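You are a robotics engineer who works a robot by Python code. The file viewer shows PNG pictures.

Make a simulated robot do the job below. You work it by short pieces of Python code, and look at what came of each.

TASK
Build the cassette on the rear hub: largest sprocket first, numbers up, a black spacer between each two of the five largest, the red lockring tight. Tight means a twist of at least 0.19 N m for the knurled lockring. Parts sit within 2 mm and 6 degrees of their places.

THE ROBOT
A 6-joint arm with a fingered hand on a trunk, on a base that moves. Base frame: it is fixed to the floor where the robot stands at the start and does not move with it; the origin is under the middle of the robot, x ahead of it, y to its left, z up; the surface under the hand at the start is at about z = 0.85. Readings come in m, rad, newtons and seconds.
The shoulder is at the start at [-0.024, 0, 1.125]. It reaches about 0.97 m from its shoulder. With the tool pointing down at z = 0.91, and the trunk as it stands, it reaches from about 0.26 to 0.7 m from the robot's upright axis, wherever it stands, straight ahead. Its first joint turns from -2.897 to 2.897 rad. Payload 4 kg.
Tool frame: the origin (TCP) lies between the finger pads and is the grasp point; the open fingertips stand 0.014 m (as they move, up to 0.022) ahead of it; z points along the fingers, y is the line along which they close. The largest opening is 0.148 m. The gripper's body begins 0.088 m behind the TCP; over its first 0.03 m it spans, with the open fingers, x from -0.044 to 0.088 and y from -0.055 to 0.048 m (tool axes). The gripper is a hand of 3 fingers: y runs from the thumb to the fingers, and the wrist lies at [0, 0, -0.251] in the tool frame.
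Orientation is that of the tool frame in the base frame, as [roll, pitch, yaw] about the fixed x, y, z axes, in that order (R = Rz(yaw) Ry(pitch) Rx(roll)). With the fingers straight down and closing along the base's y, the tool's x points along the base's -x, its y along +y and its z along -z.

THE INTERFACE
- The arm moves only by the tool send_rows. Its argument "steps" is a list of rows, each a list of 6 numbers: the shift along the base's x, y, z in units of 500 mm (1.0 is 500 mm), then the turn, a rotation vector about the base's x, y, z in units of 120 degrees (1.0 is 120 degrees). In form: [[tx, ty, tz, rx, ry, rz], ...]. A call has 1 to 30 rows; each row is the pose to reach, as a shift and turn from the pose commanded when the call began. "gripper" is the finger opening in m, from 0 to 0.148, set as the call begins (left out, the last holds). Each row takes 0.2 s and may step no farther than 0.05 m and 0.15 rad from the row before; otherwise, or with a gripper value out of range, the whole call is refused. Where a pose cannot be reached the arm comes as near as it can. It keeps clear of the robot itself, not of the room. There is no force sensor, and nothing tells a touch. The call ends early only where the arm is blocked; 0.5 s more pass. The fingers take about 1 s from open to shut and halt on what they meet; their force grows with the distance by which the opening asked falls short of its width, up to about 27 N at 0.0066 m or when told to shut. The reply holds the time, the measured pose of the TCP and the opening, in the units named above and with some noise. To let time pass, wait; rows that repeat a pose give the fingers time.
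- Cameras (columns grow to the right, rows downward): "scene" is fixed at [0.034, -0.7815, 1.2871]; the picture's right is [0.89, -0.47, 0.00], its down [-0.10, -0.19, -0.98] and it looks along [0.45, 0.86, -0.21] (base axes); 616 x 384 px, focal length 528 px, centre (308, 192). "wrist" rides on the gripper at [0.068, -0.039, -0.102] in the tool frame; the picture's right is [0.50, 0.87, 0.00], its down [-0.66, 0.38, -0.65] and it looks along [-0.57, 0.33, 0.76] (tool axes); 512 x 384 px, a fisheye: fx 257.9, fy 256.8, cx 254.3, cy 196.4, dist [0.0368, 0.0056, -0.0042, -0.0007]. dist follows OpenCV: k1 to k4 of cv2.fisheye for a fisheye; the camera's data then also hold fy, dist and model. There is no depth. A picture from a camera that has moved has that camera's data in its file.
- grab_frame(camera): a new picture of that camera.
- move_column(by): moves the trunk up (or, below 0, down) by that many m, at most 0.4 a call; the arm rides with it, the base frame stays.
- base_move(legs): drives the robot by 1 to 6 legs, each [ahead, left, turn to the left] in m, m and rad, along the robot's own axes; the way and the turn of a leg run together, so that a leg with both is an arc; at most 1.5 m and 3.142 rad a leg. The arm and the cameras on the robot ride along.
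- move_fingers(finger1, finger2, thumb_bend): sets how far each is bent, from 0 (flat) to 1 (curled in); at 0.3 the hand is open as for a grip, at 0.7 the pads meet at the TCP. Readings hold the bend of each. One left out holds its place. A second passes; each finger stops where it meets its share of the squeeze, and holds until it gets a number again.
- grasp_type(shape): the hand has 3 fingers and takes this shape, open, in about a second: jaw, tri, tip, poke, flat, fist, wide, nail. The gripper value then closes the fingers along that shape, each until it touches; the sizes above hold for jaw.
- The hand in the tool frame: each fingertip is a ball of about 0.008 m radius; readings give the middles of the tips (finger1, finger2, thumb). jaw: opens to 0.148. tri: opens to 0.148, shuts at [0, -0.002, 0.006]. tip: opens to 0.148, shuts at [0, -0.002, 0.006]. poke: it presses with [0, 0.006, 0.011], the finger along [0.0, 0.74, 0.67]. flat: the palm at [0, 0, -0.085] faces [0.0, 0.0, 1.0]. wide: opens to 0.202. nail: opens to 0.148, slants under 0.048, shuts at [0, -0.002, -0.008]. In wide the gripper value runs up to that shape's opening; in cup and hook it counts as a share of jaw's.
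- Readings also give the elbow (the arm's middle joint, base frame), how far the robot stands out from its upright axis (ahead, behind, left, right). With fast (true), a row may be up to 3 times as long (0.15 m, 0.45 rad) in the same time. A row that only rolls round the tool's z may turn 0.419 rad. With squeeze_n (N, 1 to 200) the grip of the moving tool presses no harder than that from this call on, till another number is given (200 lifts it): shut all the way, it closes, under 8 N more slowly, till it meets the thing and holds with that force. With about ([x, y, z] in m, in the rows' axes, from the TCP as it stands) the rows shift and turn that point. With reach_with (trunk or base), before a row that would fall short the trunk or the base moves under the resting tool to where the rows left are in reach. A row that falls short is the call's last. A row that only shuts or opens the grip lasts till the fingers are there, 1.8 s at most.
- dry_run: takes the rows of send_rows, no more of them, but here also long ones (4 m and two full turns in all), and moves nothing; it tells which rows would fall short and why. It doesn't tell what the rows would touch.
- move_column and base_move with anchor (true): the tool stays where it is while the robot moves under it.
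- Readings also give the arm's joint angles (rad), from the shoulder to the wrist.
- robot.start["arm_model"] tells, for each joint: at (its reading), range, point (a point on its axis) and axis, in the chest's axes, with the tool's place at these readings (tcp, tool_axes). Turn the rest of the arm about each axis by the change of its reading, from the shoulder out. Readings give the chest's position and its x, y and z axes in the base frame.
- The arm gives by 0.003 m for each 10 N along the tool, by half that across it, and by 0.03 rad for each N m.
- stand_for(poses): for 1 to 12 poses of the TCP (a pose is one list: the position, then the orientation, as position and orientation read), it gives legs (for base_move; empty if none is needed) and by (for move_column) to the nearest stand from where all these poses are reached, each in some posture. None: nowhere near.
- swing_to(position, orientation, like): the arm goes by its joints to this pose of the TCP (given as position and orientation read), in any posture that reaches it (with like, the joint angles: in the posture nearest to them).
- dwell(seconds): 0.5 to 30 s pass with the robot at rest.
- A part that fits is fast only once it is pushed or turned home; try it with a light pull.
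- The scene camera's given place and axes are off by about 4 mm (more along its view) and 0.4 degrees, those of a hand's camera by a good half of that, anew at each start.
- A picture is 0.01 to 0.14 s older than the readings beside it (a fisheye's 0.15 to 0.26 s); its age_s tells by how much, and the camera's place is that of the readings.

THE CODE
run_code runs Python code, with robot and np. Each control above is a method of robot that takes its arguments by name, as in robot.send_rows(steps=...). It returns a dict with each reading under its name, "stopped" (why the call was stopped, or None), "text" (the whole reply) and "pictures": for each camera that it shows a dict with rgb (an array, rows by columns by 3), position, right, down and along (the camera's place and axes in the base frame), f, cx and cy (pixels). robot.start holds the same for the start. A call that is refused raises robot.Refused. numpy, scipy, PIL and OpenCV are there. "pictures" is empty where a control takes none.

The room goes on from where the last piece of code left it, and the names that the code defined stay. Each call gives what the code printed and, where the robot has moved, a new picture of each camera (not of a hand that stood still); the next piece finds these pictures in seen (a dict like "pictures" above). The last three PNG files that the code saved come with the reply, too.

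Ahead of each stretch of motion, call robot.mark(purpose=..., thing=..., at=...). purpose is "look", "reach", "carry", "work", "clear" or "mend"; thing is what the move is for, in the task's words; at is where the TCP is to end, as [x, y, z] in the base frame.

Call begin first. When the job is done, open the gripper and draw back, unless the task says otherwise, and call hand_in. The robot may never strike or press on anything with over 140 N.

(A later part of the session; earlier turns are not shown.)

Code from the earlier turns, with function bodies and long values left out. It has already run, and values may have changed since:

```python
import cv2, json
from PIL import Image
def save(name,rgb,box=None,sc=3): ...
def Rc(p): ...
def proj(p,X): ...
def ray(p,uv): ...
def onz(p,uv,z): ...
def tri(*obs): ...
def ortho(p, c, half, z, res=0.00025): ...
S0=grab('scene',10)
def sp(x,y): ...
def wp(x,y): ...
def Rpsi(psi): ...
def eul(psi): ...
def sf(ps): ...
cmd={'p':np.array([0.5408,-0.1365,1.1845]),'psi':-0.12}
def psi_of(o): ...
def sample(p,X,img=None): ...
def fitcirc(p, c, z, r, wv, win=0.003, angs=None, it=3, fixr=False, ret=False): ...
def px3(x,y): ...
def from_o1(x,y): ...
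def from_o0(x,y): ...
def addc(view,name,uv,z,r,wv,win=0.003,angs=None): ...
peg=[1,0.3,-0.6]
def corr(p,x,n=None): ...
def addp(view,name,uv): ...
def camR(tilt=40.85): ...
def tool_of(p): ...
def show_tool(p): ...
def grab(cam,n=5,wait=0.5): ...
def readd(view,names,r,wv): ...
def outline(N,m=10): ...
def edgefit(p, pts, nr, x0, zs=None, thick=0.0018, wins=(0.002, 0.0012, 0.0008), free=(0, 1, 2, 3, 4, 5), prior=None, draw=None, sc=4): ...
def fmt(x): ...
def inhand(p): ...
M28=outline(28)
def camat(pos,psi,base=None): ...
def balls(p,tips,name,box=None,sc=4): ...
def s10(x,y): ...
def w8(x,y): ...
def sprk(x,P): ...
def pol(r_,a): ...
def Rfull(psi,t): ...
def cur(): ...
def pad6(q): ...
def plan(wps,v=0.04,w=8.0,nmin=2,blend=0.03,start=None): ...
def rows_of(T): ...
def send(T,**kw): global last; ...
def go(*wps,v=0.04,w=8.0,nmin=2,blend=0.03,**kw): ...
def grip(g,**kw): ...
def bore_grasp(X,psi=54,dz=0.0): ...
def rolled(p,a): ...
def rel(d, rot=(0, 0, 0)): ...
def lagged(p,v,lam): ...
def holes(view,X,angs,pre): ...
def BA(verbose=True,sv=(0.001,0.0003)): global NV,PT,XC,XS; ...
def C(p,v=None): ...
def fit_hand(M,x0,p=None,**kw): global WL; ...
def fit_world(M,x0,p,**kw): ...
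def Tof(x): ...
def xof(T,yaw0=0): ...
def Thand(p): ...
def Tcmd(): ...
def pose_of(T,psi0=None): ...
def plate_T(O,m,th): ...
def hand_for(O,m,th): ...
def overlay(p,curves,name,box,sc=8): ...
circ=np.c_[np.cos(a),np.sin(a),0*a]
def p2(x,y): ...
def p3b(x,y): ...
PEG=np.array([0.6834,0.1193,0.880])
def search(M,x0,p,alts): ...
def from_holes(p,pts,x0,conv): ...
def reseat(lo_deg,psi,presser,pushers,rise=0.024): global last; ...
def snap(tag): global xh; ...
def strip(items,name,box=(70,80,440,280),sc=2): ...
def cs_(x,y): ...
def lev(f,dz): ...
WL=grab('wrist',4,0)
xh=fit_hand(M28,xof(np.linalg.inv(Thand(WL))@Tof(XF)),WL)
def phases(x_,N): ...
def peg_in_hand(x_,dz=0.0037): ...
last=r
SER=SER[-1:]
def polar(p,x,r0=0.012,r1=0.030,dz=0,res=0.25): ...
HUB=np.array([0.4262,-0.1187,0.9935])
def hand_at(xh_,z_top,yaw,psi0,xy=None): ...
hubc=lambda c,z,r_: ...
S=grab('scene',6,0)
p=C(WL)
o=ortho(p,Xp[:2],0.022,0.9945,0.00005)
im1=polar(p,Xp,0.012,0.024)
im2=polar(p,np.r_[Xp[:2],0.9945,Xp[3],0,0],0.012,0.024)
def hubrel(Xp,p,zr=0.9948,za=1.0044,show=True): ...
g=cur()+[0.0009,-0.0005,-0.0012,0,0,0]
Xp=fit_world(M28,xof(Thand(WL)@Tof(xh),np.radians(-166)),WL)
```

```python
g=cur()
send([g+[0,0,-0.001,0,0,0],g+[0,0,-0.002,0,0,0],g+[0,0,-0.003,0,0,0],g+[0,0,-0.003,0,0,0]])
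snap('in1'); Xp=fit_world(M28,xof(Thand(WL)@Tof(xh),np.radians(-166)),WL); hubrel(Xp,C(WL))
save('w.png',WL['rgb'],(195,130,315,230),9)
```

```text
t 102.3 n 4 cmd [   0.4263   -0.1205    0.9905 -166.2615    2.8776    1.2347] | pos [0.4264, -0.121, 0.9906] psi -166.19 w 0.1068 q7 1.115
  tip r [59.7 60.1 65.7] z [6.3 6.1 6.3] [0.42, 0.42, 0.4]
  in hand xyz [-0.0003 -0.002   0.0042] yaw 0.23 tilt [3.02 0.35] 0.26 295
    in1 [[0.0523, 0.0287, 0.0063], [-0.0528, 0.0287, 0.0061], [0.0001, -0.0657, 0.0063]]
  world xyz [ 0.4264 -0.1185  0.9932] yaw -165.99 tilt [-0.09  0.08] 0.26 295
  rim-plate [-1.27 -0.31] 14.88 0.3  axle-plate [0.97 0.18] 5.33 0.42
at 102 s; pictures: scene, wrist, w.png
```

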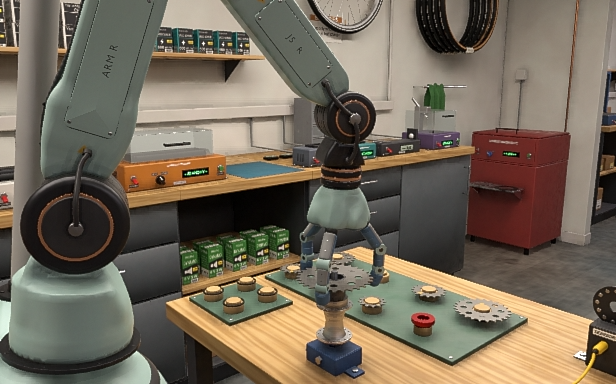

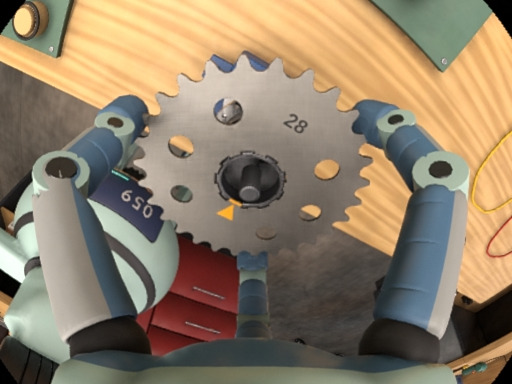

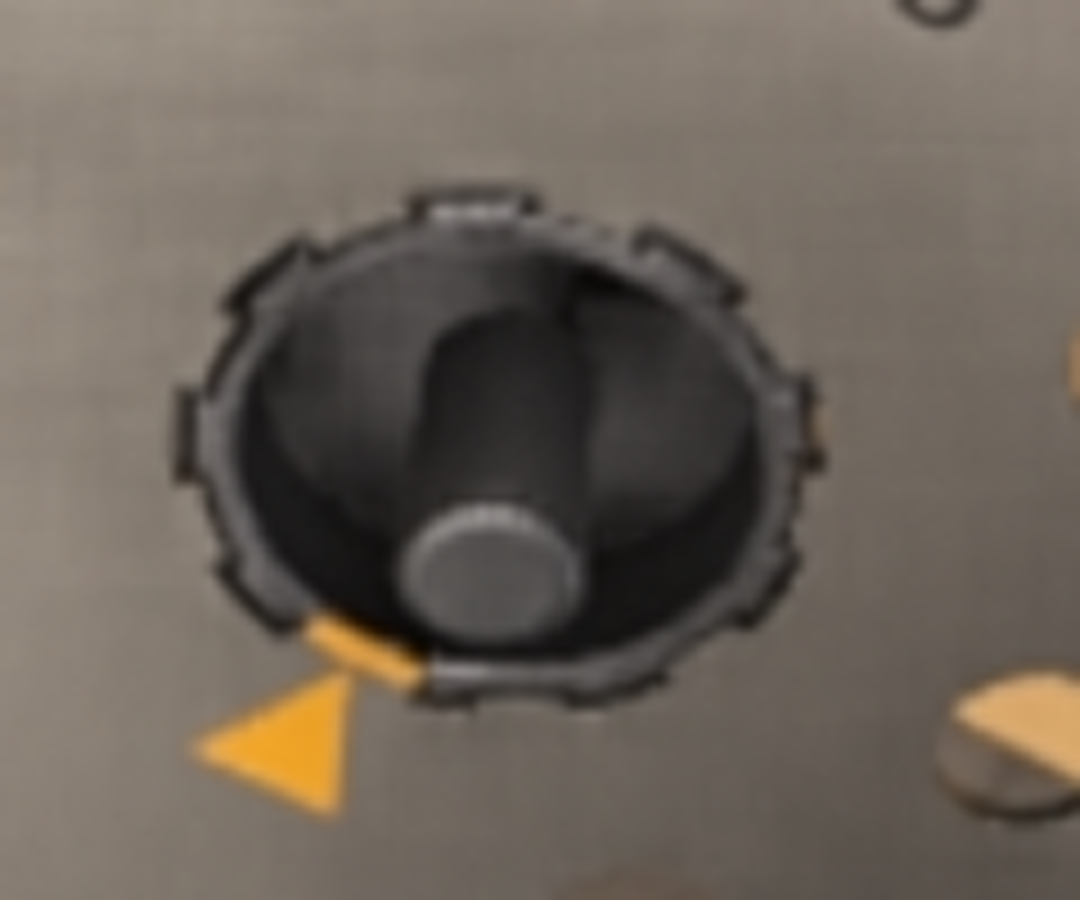

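```python
g=cur()+[0,0,-0.028,0,0,0]
robot.mark(purpose='carry',thing='28T sprocket',at=[float(v) for v in g[:3]])
send(list(plan([g],v=0.004))+[g])
snap('in2'); Xp=fit_world(M28,xof(Thand(WL)@Tof(xh),np.radians(-166)),WL)
save('w.png',WL['rgb'],(175,120,335,260),6)
S=grab('scene',6,0); save('s.png',S['rgb'],(285,245,385,325),10)
```

```text
t 104.4 n 10 cmd [   0.4263   -0.1205    0.9625 -166.2615    2.8776    1.2347] | pos [0.4258, -0.1214, 0.9626] psi -166.19 w 0.1059 q7 1.101
  tip r [58.7 59.7 65.7] z [5.9 5.5 6.3] [0.43, 0.42, 0.41]
  in hand xyz [-0.0003 -0.0018  0.0054] yaw 0.69 tilt [ 4.55 -0.34] 0.26 288
    in2 [[0.0517, 0.0277, 0.0059], [-0.052, 0.0293, 0.0055], [0.0001, -0.0657, 0.0063]]
  world xyz [ 0.4256 -0.1184  0.9679] yaw -165.51 tilt [-1.6   0.27] 0.26 288
at 104 s; pictures: scene, wrist, w.png, s.png
```

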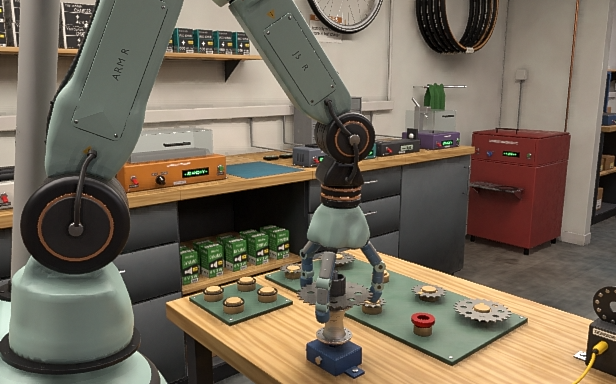

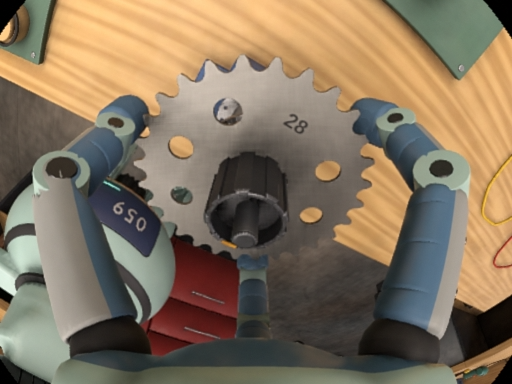

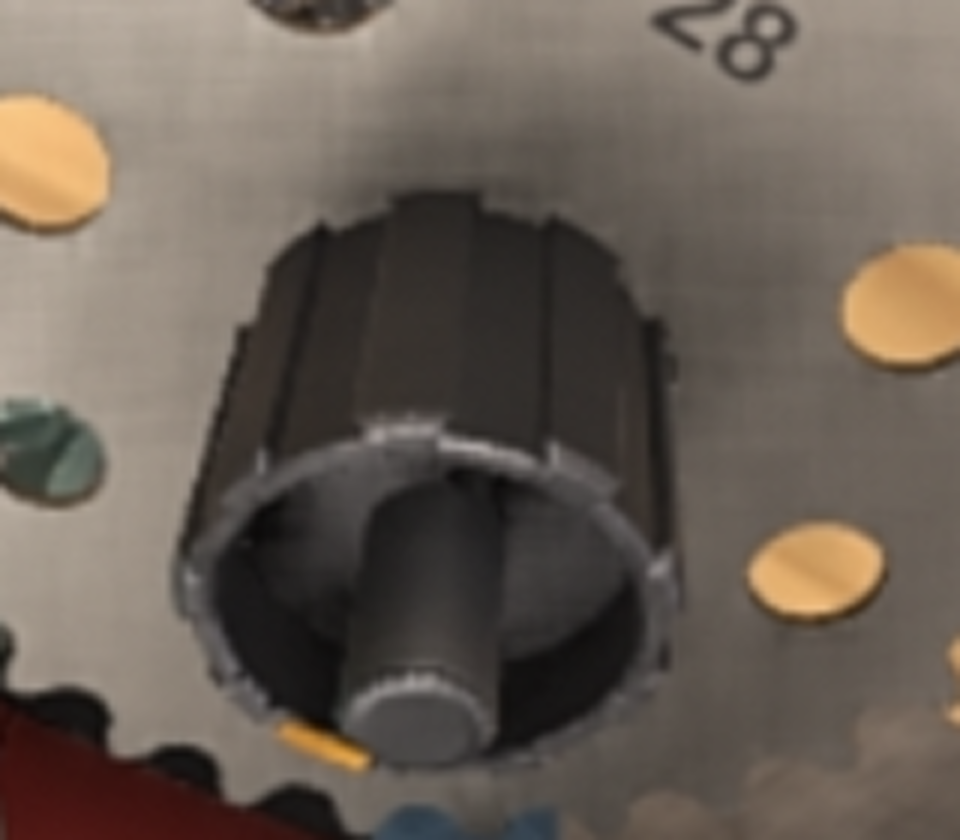

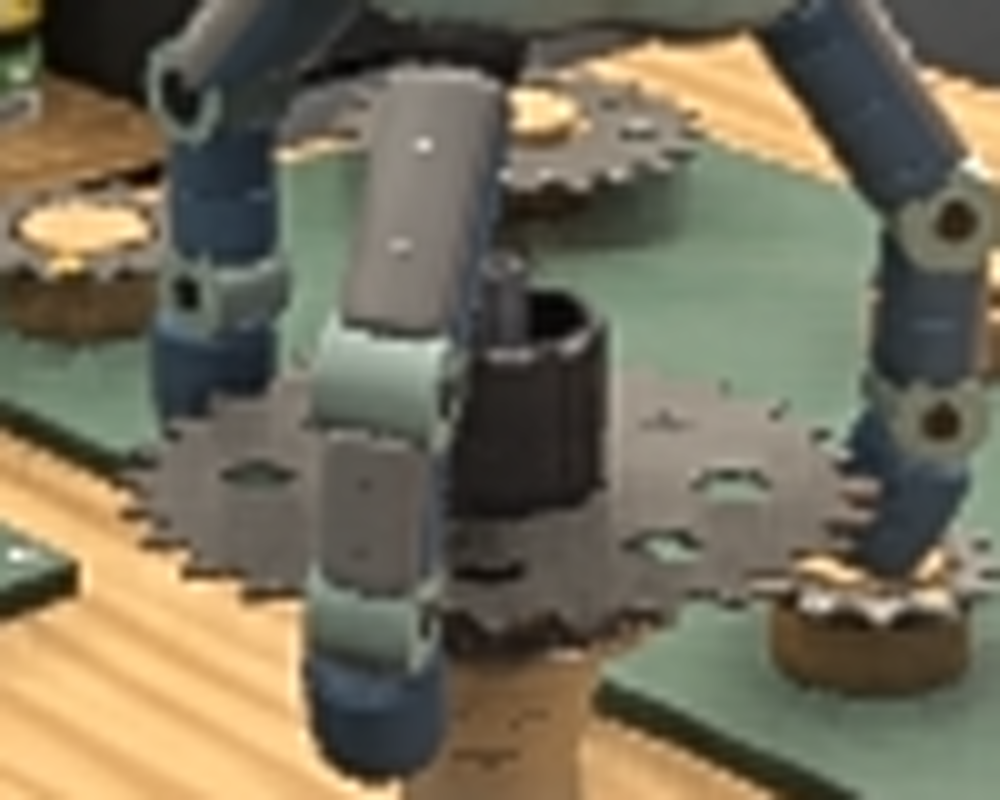

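```python
g=cur()+[0,0,-0.0052,0,0,0]
robot.mark(purpose='carry',thing='28T sprocket',at=[float(v) for v in g[:3]])
send(list(plan([g],v=0.003))+[g])
up=np.r_[0.4260,-0.1190,1.035,-166,0,0]
robot.mark(purpose='clear',thing='28T sprocket',at=[float(v) for v in up[:3]])
send([g,g],gripper=0.135,squeeze_n=4)
snap('rel'); Xp=fit_world(M28,xof(Thand(WL)@Tof(xh),np.radians(-166)),WL)
save('w.png',WL['rgb'],None,2)
```

```text
t 105.9 n 5 cmd [   0.4263   -0.1205    0.9573 -166.2615    2.8776    1.2347] | pos [0.4256, -0.1205, 0.9576] psi -166.19 w 0.1047 q7 1.098
  tip r [59.  59.7 65.7] z [6.5 5.5 6.3] [0.43, 0.42, 0.41]
t 107.4 n 2 cmd [   0.4263   -0.1205    0.9573 -166.2615    2.8776    1.2347] | pos [0.4257, -0.1207, 0.9575] psi -166.19 w 0.1348 q7 1.1
  tip r [74.5 74.6 76.3] z [6.5 5.3 5.4] [0.34, 0.34, 0.34]
  in hand xyz [-0.0002 -0.0019  0.0065] yaw 0.64 tilt [2.78 0.38] 0.27 293
    rel [[0.0646, 0.0371, 0.0065], [-0.065, 0.0366, 0.0053], [-0.0007, -0.0763, 0.0054]]
  world xyz [ 0.4278 -0.1197  0.9637] yaw -165.61 tilt [0.24 0.13] 0.27 293
at 107 s; pictures: scene, wrist, w.png
```

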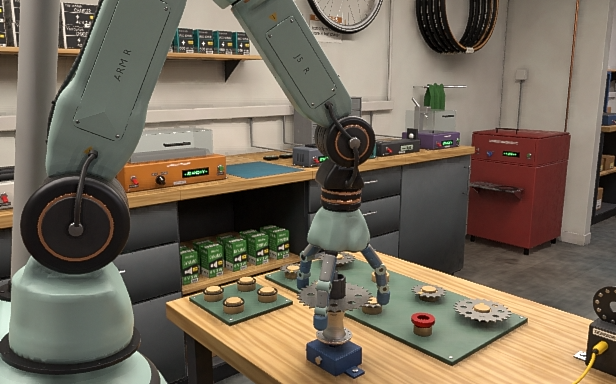

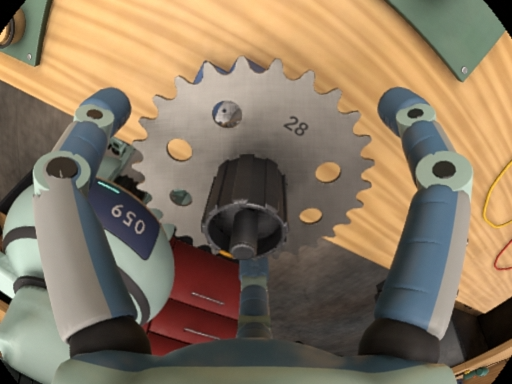

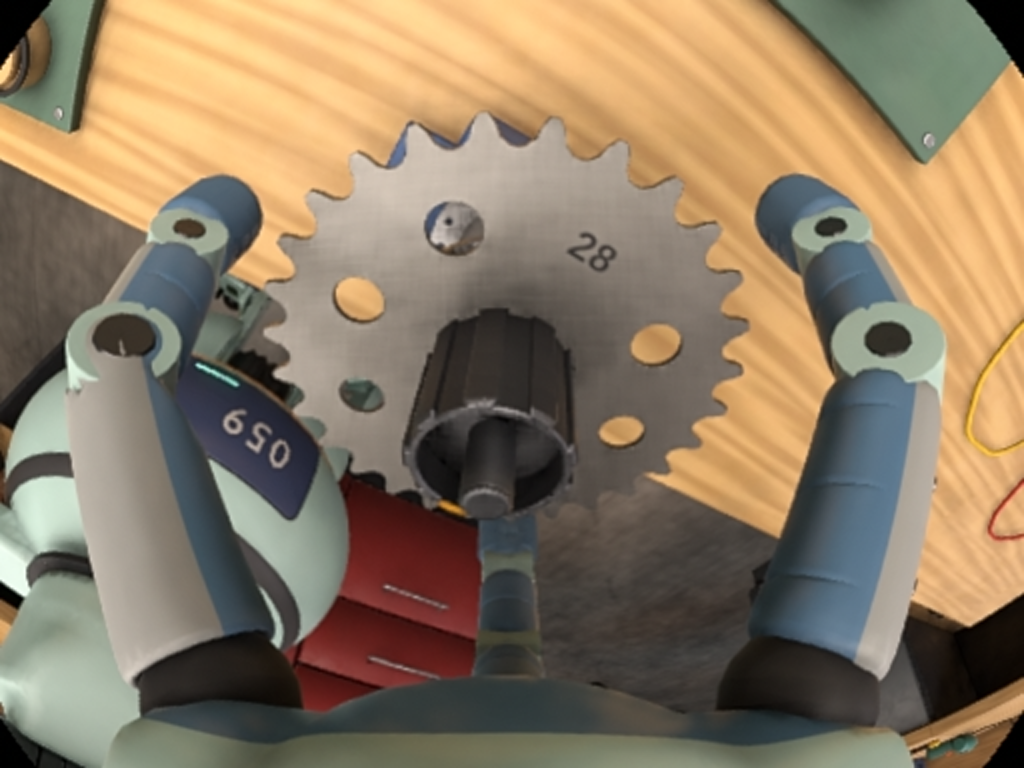

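```python
W28=WL; q=inhand(WL); x28=xh.copy()
# plate-fixed frame
def inframe(p,x):
    T=np.linalg.inv(Tof(x)); q=dict(p); q['position']=T[:3,:3]@p['position']+T[:3,3]
    for k in('right','down','along'): q[k]=T[:3,:3]@p[k]
    return q
xw=x28.copy()
qp=inframe(q,xw)
for z in (0.029,0.030,0.031,0.032,0.033):
    c,r_,e=fitcirc(qp,[0,0],z,0.0143,[-1,-1,-1],0.0012,angs=[a for a in range(0,360,4) if abs(a-30)>25])
    print(z,'rim',(c*1e3).round(2),round(r_*1e3,2),round(e,2))
for z in (0.039,0.040,0.041,0.042):
    c,r_,e=fitcirc(qp,[0,0],z,0.0045,[1,1,1],0.0015)
    print(z,'axle',(c*1e3).round(2),round(r_*1e3,2),round(e,2))
Image.fromarray(ortho(qp,[0,0],0.022,0.031,0.00005)).save('o.png')
Image.fromarray(polar(qp,np.array([0,0,0.031,0,0,0]),0.012,0.022)).save('p.png')
```

```text
0.029 rim [0.82 0.07] 14.66 0.22
0.03 rim [-0.22 -0.37] 14.45 0.22
0.031 rim [-1.18 -0.84] 14.21 0.2
0.032 rim [-2.01 -1.26] 13.91 0.16
0.033 rim [-2.13 -1.44] 14.06 0.21
0.039 axle [-0.   -0.26] 4.36 0.14
0.04 axle [-0.34 -0.34] 5.02 0.17
0.041 axle [-1.5  -0.83] 4.98 0.19
0.042 axle [-1.17  0.74] 3.88 0.15
at 107 s; pictures: o.png, p.png
```

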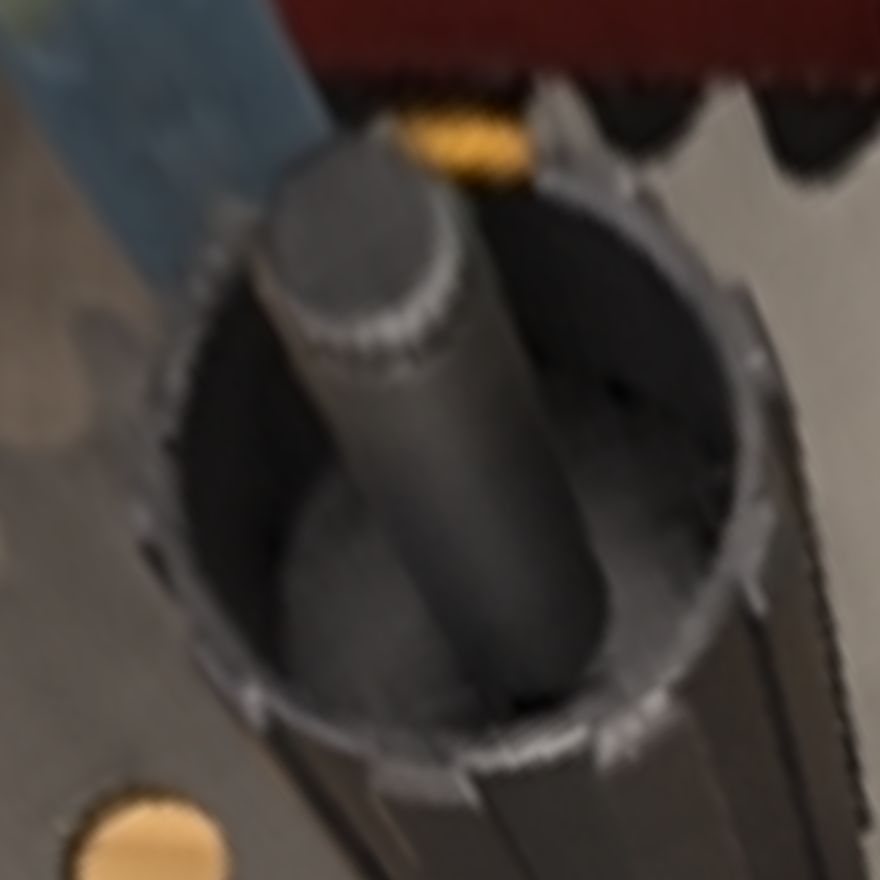

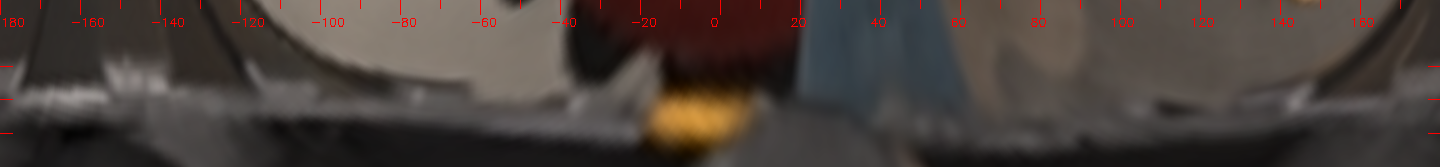

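```python
HUB=np.array([0.4262,-0.1187,0.9935])
SP={'A':np.array([0.344,0.124]),'B':np.array([0.422,0.143]),'C':np.array([0.405,0.2145]),'D':np.array([0.327,0.198])}
def path_from_hub(xy,z,psi,zc=1.033,out=0.11,zmid=0.03):
    c=cur(); d=np.array(xy)-HUB[:2]; L=np.linalg.norm(d); d/=L
    f=out/L
    return [np.r_[HUB[:2],zc,c[3],0,0], np.r_[HUB[:2]+d*out,zc-0.002,c[3]+(psi-c[3])*f,0,0], np.r_[xy,z+zmid,psi,0,0], np.r_[xy,z,psi,0,0]]
wp=path_from_hub(SP['A'],0.903,-166)
T=plan(wp,v=0.04,blend=0.028); print(T.round(3))
robot.mark(purpose='reach',thing='black spacer',at=[0.344,0.124,0.881])
send(list(T)+[T[-1]])
W=grab('wrist',4,0); save('w.png',W['rgb'],None,2)
Image.fromarray(ortho(C(W),SP['A'],0.03,0.8775,0.00007)).save('o.png')
```

```text
[[   0.426   -0.12     0.968 -166.262    2.488    1.068]
 [   0.426   -0.12     0.998 -166.262    1.321    0.567]
 [   0.422   -0.107    1.03  -166.248    0.11     0.047]
 [   0.41    -0.072    1.032 -166.211    0.       0.   ]
 [   0.399   -0.037    1.031 -166.174    0.       0.   ]
 [   0.387   -0.003    1.022 -166.137    0.       0.   ]
 [   0.377    0.026    1.002 -166.106    0.       0.   ]
 [   0.367    0.055    0.982 -166.074    0.       0.   ]
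 [   0.358    0.084    0.961 -166.043    0.       0.   ]
 [   0.348    0.113    0.94  -166.012    0.       0.   ]
 [   0.344    0.124    0.913 -166.       0.       0.   ]
 [   0.344    0.124    0.903 -166.       0.       0.   ]]
t 110.2 n 13 cmd [   0.344    0.124    0.903 -166.       0.       0.   ] | pos [0.3437, 0.1252, 0.9029] psi -166.13 w 0.1348 q7 2.201
  tip r [76.5 75.2 76.3] z [5.9 6.2 5.4] [0.34, 0.34, 0.34]
at 110 s; pictures: scene, wrist, w.png, o.png
```

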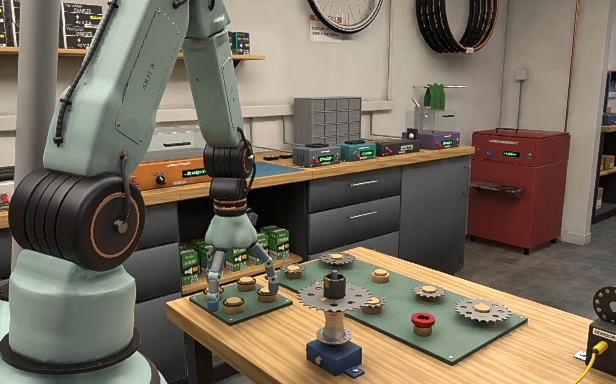

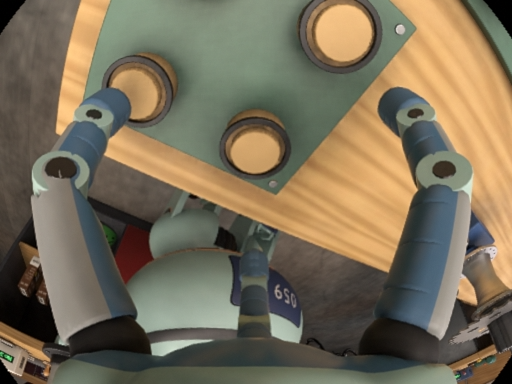

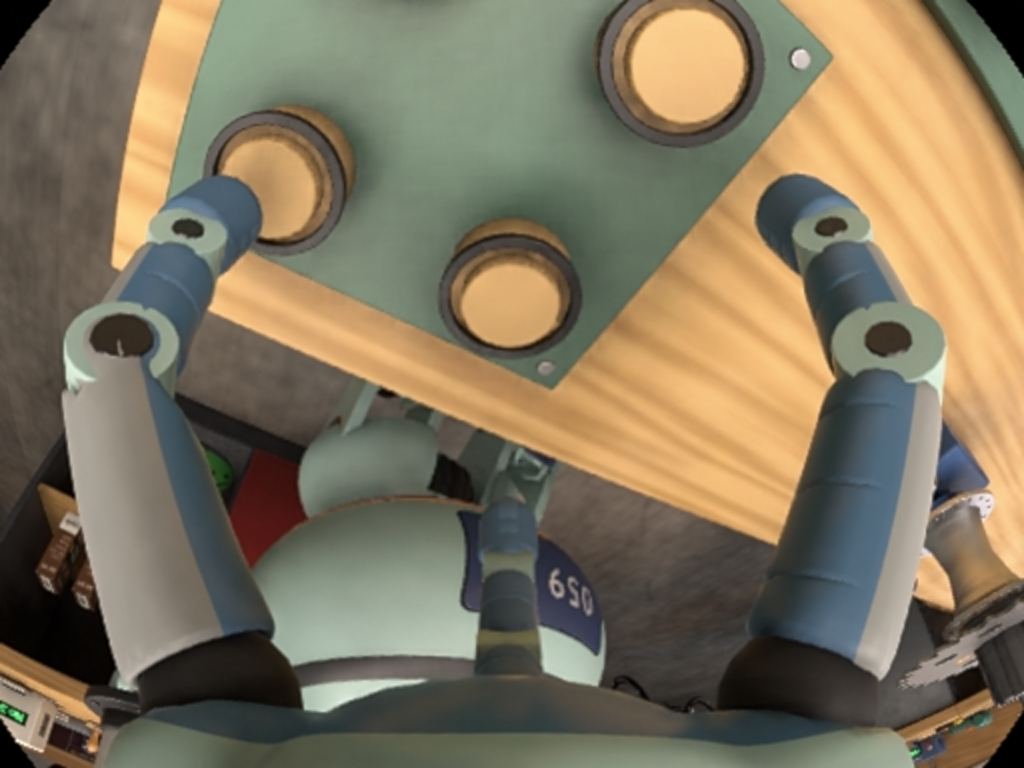

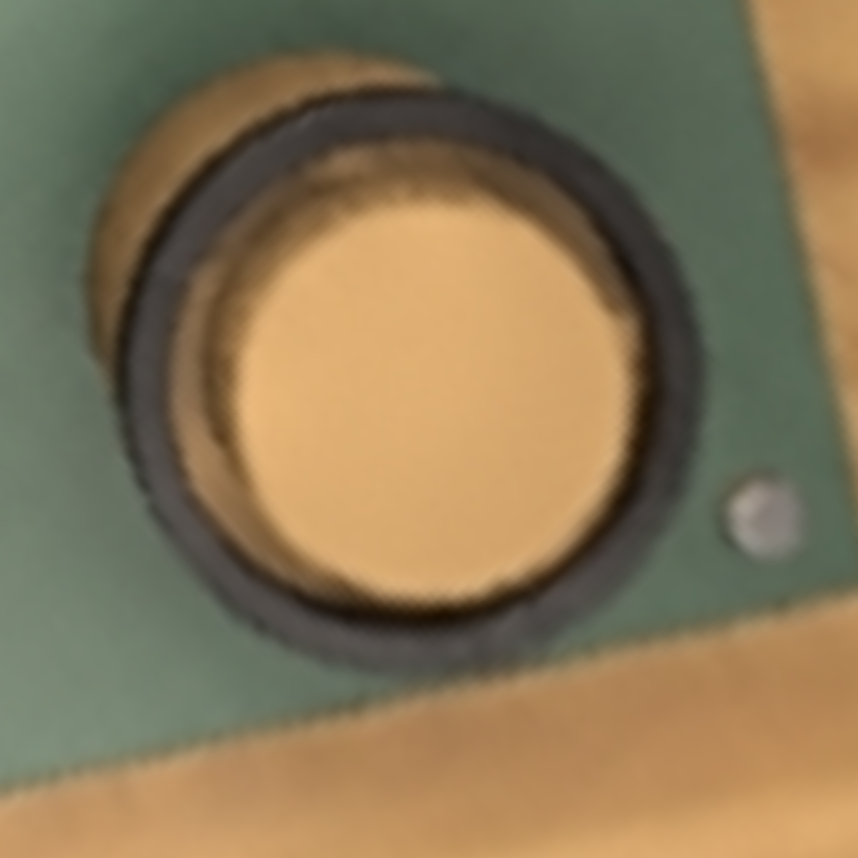

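```python
WA=W; p=C(W); print(p['position'])
def ringM(ro,ri,n=72,skip=()):
    a=np.arange(n)*2*np.pi/n; u=np.c_[np.cos(a),np.sin(a)]
    return np.r_[u*ro,u*ri] if ri else u*ro, np.r_[u,-u] if ri else u
for k in 'ABD':
  for z in (0.876,0.878,0.880):
    c,r_,e=fitcirc(p,SP[k]+[0.002,0],z,0.014,peg,0.003)
    print(k,z,'peg',c.round(4),round(r_*1e3,2),round(e,2))
SE=grab('scene',6,0)
s=corr(SE,XS)
cur_=[]
for k in 'ABCD':
    cur_+=[(np.r_[SP[k],0.8775]+circ*0.0203,(255,0,0)),(np.r_[SP[k],0.880]+circ*0.014,(0,0,255))]
overlay(s,cur_,'s.png',np.array([195,270,285,320]),12)
save('w.png',W['rgb'],(290,0,390,85),10)
save('w2.png',W['rgb'],(205,100,305,185),10)
```

```text
[0.4015877  0.17796542 1.0031675 ]
A 0.876 peg [0.3452 0.123 ] 14.17 0.08
A 0.878 peg [0.3461 0.1239] 13.94 0.08
A 0.88 peg [0.347  0.1248] 13.72 0.08
B 0.876 peg [0.4241 0.1411] 14.06 0.06
B 0.878 peg [0.4238 0.1417] 13.84 0.06
B 0.88 peg [0.4234 0.1423] 13.62 0.06
D 0.876 peg [0.3282 0.197 ] 14.21 0.1
D 0.878 peg [0.3293 0.1967] 13.99 0.09
D 0.88 peg [0.3305 0.1964] 13.77 0.09
at 110 s; pictures: s.png, w.png, w2.png
```

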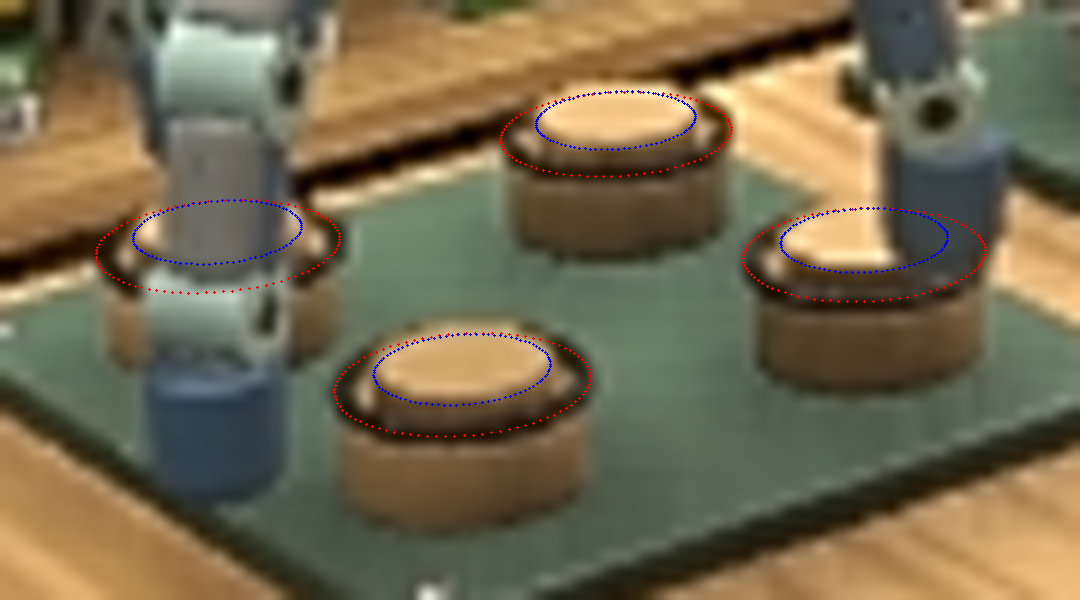

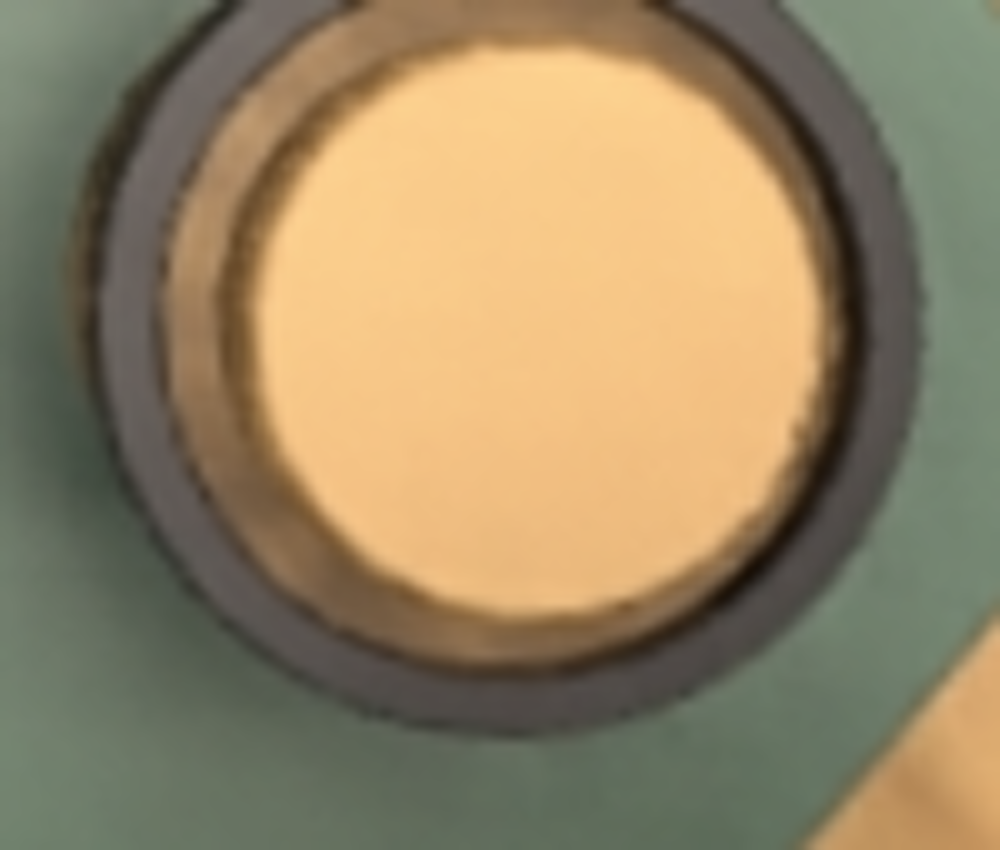

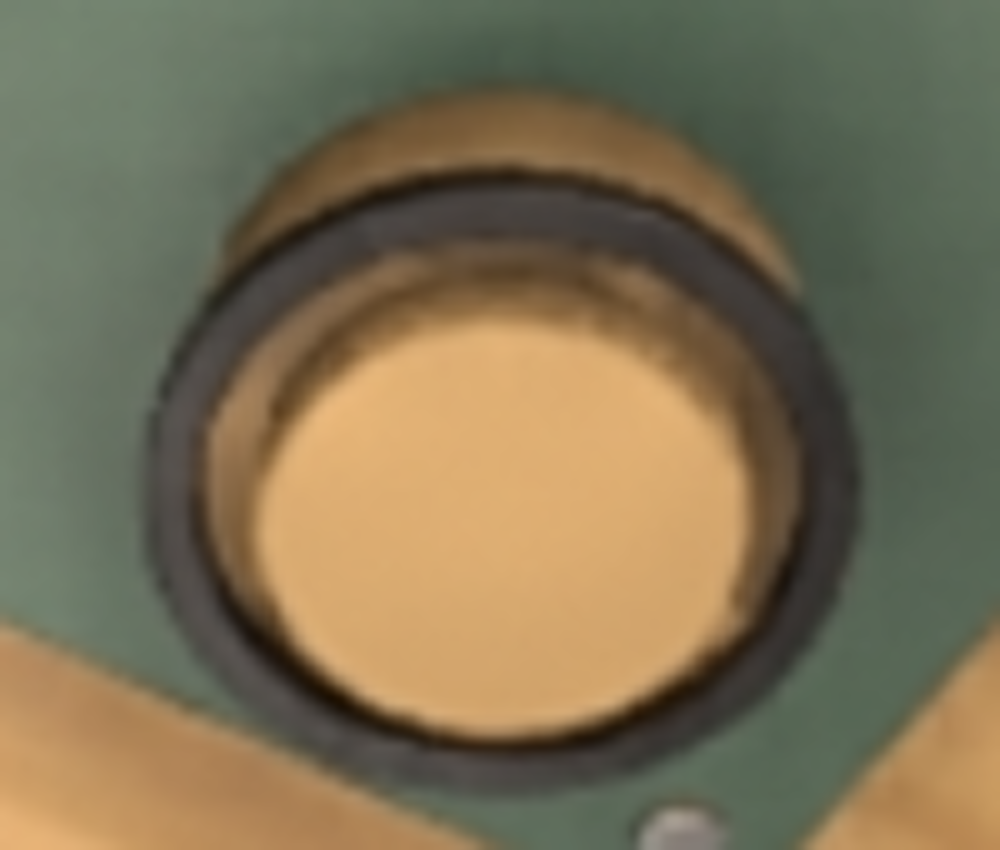

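```python
q=inhand(WA); print('cam in hand',q['position'])
Th=Thand(WA); Ti=np.linalg.inv(Th); print(Th[:3,3], xof(Th)[3:]*57.3)
p=C(WA)
pc={k:fitcirc(p,SP[k]+[0.002,0],0.8775,0.014,peg,0.003)[0] for k in 'ABD'}
img=p['rgb'].astype(np.float32)
# radial profiles at the peg-top plane
def edges(k,angs,z=0.8755):
    out=[]
    for a in angs:
        u=np.array([np.cos(np.radians(a)),np.sin(np.radians(a))]); t=np.linspace(0.0150,0.0240,181)
        P=np.c_[pc[k]+u*t[:,None],np.full(181,z)]; v=sample(p,P,img); out.append(v)
    return np.array(out)
ims=[]
for k in 'ABD':
    d=p['position'][:2]-pc[k]; a0=np.degrees(np.arctan2(d[1],d[0])); print(k,a0,np.linalg.norm(d)/(p['position'][2]-0.8755))
    E=edges(k,a0+np.arange(-180,180,0.5)); im=np.clip(E.transpose(1,0,2)[::-1]*1.6,0,255).astype(np.uint8).copy()
    for r_ in range(16,24):
        v=int((24-r_)*20); im[v,::6]=(255,0,0); cv2.putText(im,str(r_),(2,v),0,0.35,(255,255,255),1)
    ims.append(im)
Image.fromarray(cv2.resize(np.vstack(ims),None,fx=1.8,fy=1.8)).save('p.png')
```

```text
cam in hand [-0.06708778 -0.03815294  0.10136111]
[0.34541981 0.1244574  0.90211033] [-166.17126554   -0.23418721    0.08795599]
A 44.259378058425035 0.6090934811881109
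B 121.46307064662189 0.3341884615678135
D -14.505595146844414 0.5868893936978966
at 110 s; pictures: p.png
```

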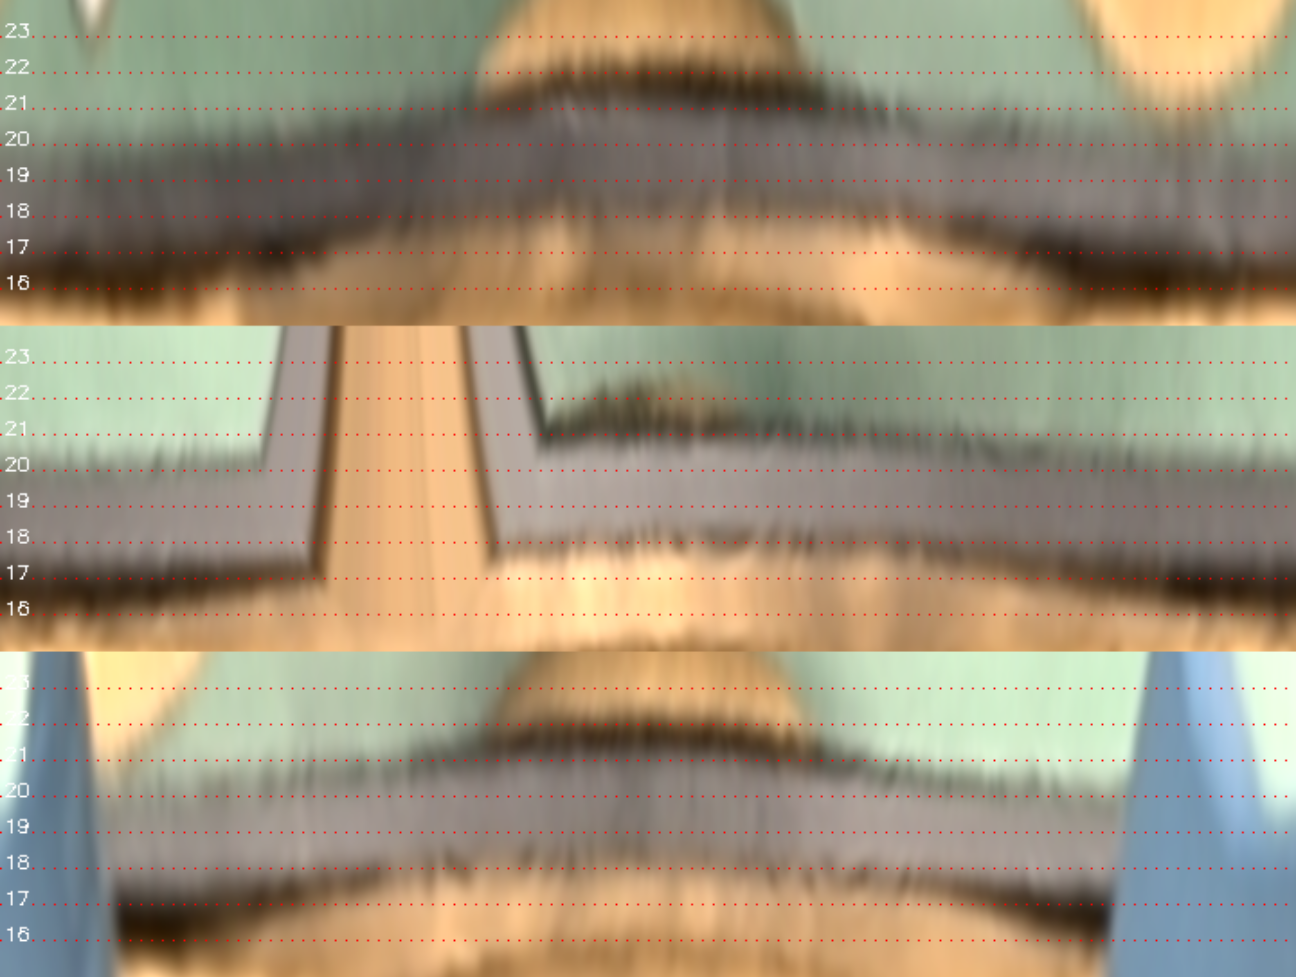

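```python
print('PEG',PEG)
s0=corr(S0,XS); s=corr(SE,XS)
def zfit(s,xy,name):
    out=[]
    c,r_,e=fitcirc(s,xy,0.880,0.014,peg,0.004,fixr=True)
    d=c-np.array(xy); v=np.r_[xy,0.88]-s['position']; h=v[:2]/np.linalg.norm(v[:2]); sl=-v[2]/np.linalg.norm(v[:2])
    print(name,'lat',round(np.cross(h,d)*1e3,2),'z',round(0.880+d@h*sl,4),round(e,2))
zfit(s,PEG[:2],'28peg'); zfit(s,pc['A'],'A'); zfit(s0,pc['A'],'A0'); zfit(s0,pc['B'],'B0'); zfit(s0,pc['D'],'D0')
for n_,xy in (('24',(0.7395,-0.1245)),('16',(0.712,-0.0074)),('21',(0.652,0.256)),('12',(0.578,-0.0024)),('14',(0.5245,0.2314))): zfit(s0,np.array(xy),n_)
print([ (t[0]) for t in SER])
```

```text
PEG [0.6834 0.1193 0.88  ]
28peg lat -0.38 z 0.8817 0.55
A lat 1.85 z 0.8813 0.43
A0 lat 2.04 z 0.8814 0.41
B0 lat 1.75 z 0.8813 0.34
D0 lat 1.88 z 0.8814 0.41
24 lat 0.26 z 0.8812 0.3
16 lat -0.57 z 0.8815 0.21
21 lat -0.5 z 0.8813 0.59
12 lat 0.02 z 0.8815 0.37
14 lat 0.43 z 0.8816 0.33
['hold3', 'up2.5', 'up11', 'hover', 'rim', 'rim2', 'in1', 'in2', 'rel']
at 110 s; pictures: none, as the robot has not moved
```

```python
for tag,Wp,l,x_ in SER[:3]:
    p=C(Wp); print(tag,l['position'],Thand(Wp)[:3,3].round(4),fmt(xof(Thand(Wp)@Tof(x_))))
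    for z in (0.878,0.880,0.882):
        c,r_,e=fitcirc(p,PEG[:2],z,0.014,peg,0.0025); print('   ',z,c.round(4),round(r_*1e3,2),round(e,2))
```

```text
hold3 [0.6822, 0.1201, 0.875] [0.6817 0.1191 0.8737] xyz [0.6814 0.1178 0.8768] yaw -16.53 tilt [1.56 0.04]
    0.878 [0.6834 0.1194] 13.99 0.1
    0.88 [0.6819 0.119 ] 13.7 0.1
    0.882 [0.6803 0.1187] 13.41 0.1
up2.5 [0.6831, 0.1201, 0.876] [0.6836 0.1194 0.8753] xyz [0.6832 0.1179 0.8785] yaw -16.39 tilt [1.95 0.07]
    0.878 [0.6854 0.1197] 14.07 0.11
    0.88 [0.6838 0.1193] 13.79 0.11
    0.882 [0.6823 0.1189] 13.5 0.11
up11 [0.6843, 0.121, 0.8866] [0.6839 0.1213 0.8854] xyz [0.6833 0.1198 0.8887] yaw -16.33 tilt [2.15 0.11]
    0.878 [0.6867 0.1206] 14.31 0.12
    0.88 [0.6853 0.1203] 14.05 0.12
    0.882 [0.6839 0.12  ] 13.78 0.12
at 110 s; pictures: none, as the robot has not moved
```

```python
dA=pc['A']-Thand(WA)[:2,3]; print(dA)
g=np.r_[cmd['p'][:2]+dA,0.880,-166,0,0]
robot.mark(purpose='reach',thing='black spacer',at=[float(v) for v in g[:3]])
T=[np.r_[g[:2],z,-166,0,0] for z in (0.902,0.899,0.893,0.887,0.882,0.880,0.880)]
send(T,gripper=0.054,squeeze_n=200)
RO,RI,TS=0.0205,0.0177,0.003
MS=ringM(RO,RI)
WL=grab('wrist',4,0); q=inhand(WL)
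for z in (-0.003,-0.0015,0.0,0.0015):
    c,r_,e=fitcirc(q,[0,0],z,0.014,peg,0.003); print(z,(c*1e3).round(2),round(r_*1e3,2),round(e,2))
save('w.png',WL['rgb'],(170,100,340,260),6)
```

```text
[ 0.0004761  -0.00076228]
t 111.9 n 7 cmd [   0.3445    0.1232    0.88   -166.        0.        0.    ] | pos [0.3442, 0.1266, 0.889] psi -166.54 w 0.0729 q7 2.08
  tip r [35.9 34.7 54.9] z [6.4 5.7 4.4] [0.55, 0.55, 0.45]
-0.003 [-4.19  1.25] 13.32 0.1
-0.0015 [-5.09  0.68] 13.13 0.1
0.0 [-6.    0.11] 12.94 0.1
0.0015 [-6.9  -0.45] 12.75 0.1
at 112 s; pictures: scene, wrist, w.png
```

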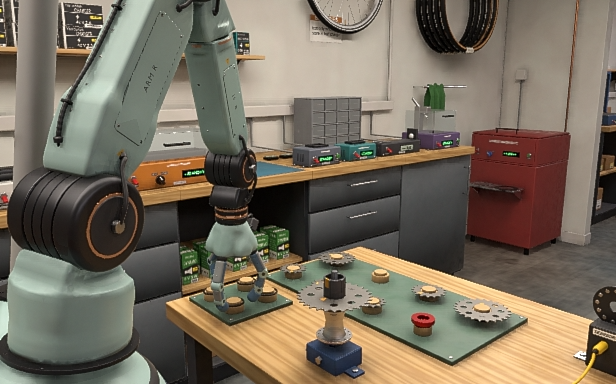

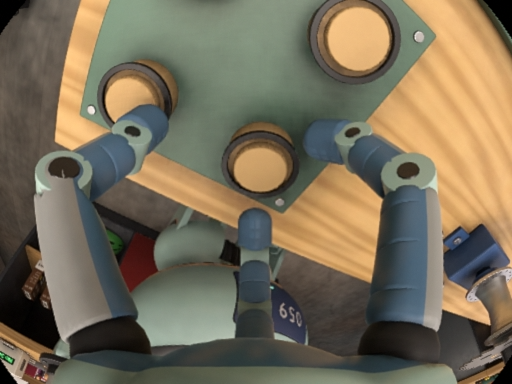

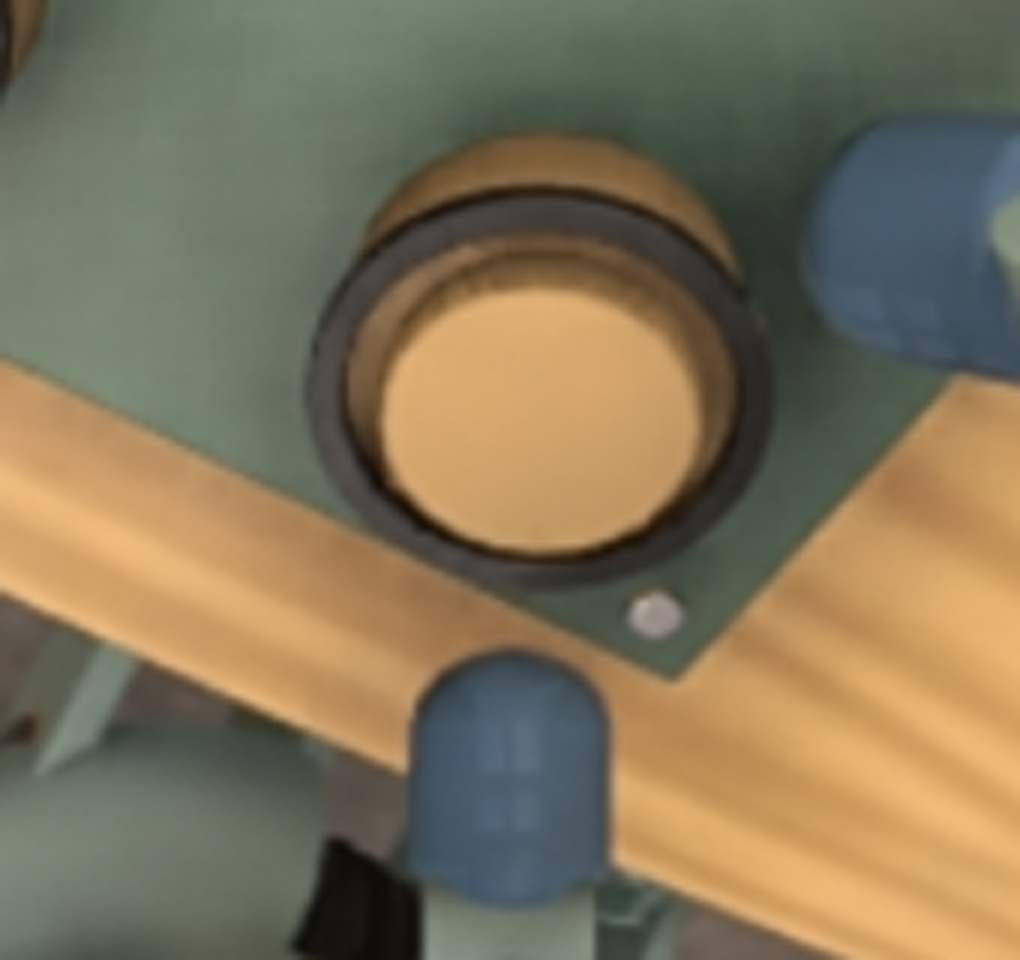

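```python
print(last['text'][:600])
robot.mark(purpose='mend',thing='black spacer',at=[float(g[0]),float(g[1]),0.895])
send([np.r_[g[:2],z,-166,0,0] for z in (0.889,0.895,0.895,0.895)])
WL=grab('wrist',4,0); save('w.png',WL['rgb'],None,2)
```

```text
t: 111.9
position: [0.3442, 0.1266, 0.889]
orientation: [-3.09, -0.009, 0.235]
width: 0.0729
shape: jaw
bend: [0.55, 0.55, 0.45]
fingertips: [[0.0309, 0.0182, 0.0064], [-0.0297, 0.0179, 0.0057], [0.0004, -0.0549, 0.0044]]
joint angles: [-0.644, 0.307, 0.0, 2.391, -0.113, 0.312, 2.08]
elbow: [0.2393, 0.0046, 1.4532]
joints allow a turn about the tool's z of: [0.698, -5.236]
trunk travel left (down, up): [-0.275, 0.042]
robot x, y, heading: [0.0999, -0.0855, -0.005]
stands out: [0.327, 0.279, 0.348, 0.26]
chest position: [0.044, -0.0851, 1.1296]
chest axes: [[0.9914, -0.0015, -0.1308], [0.0016, 
t 113.3 n 4 cmd [   0.3445    0.1232    0.895  -166.        0.        0.    ] | pos [0.3456, 0.1243, 0.8943] psi -166.19 w 0.0534 q7 2.206
  tip r [34.4 34.7 35.2] z [6.1 6.2 6.1] [0.55, 0.55, 0.56]
at 113 s; pictures: scene, wrist, w.png
```

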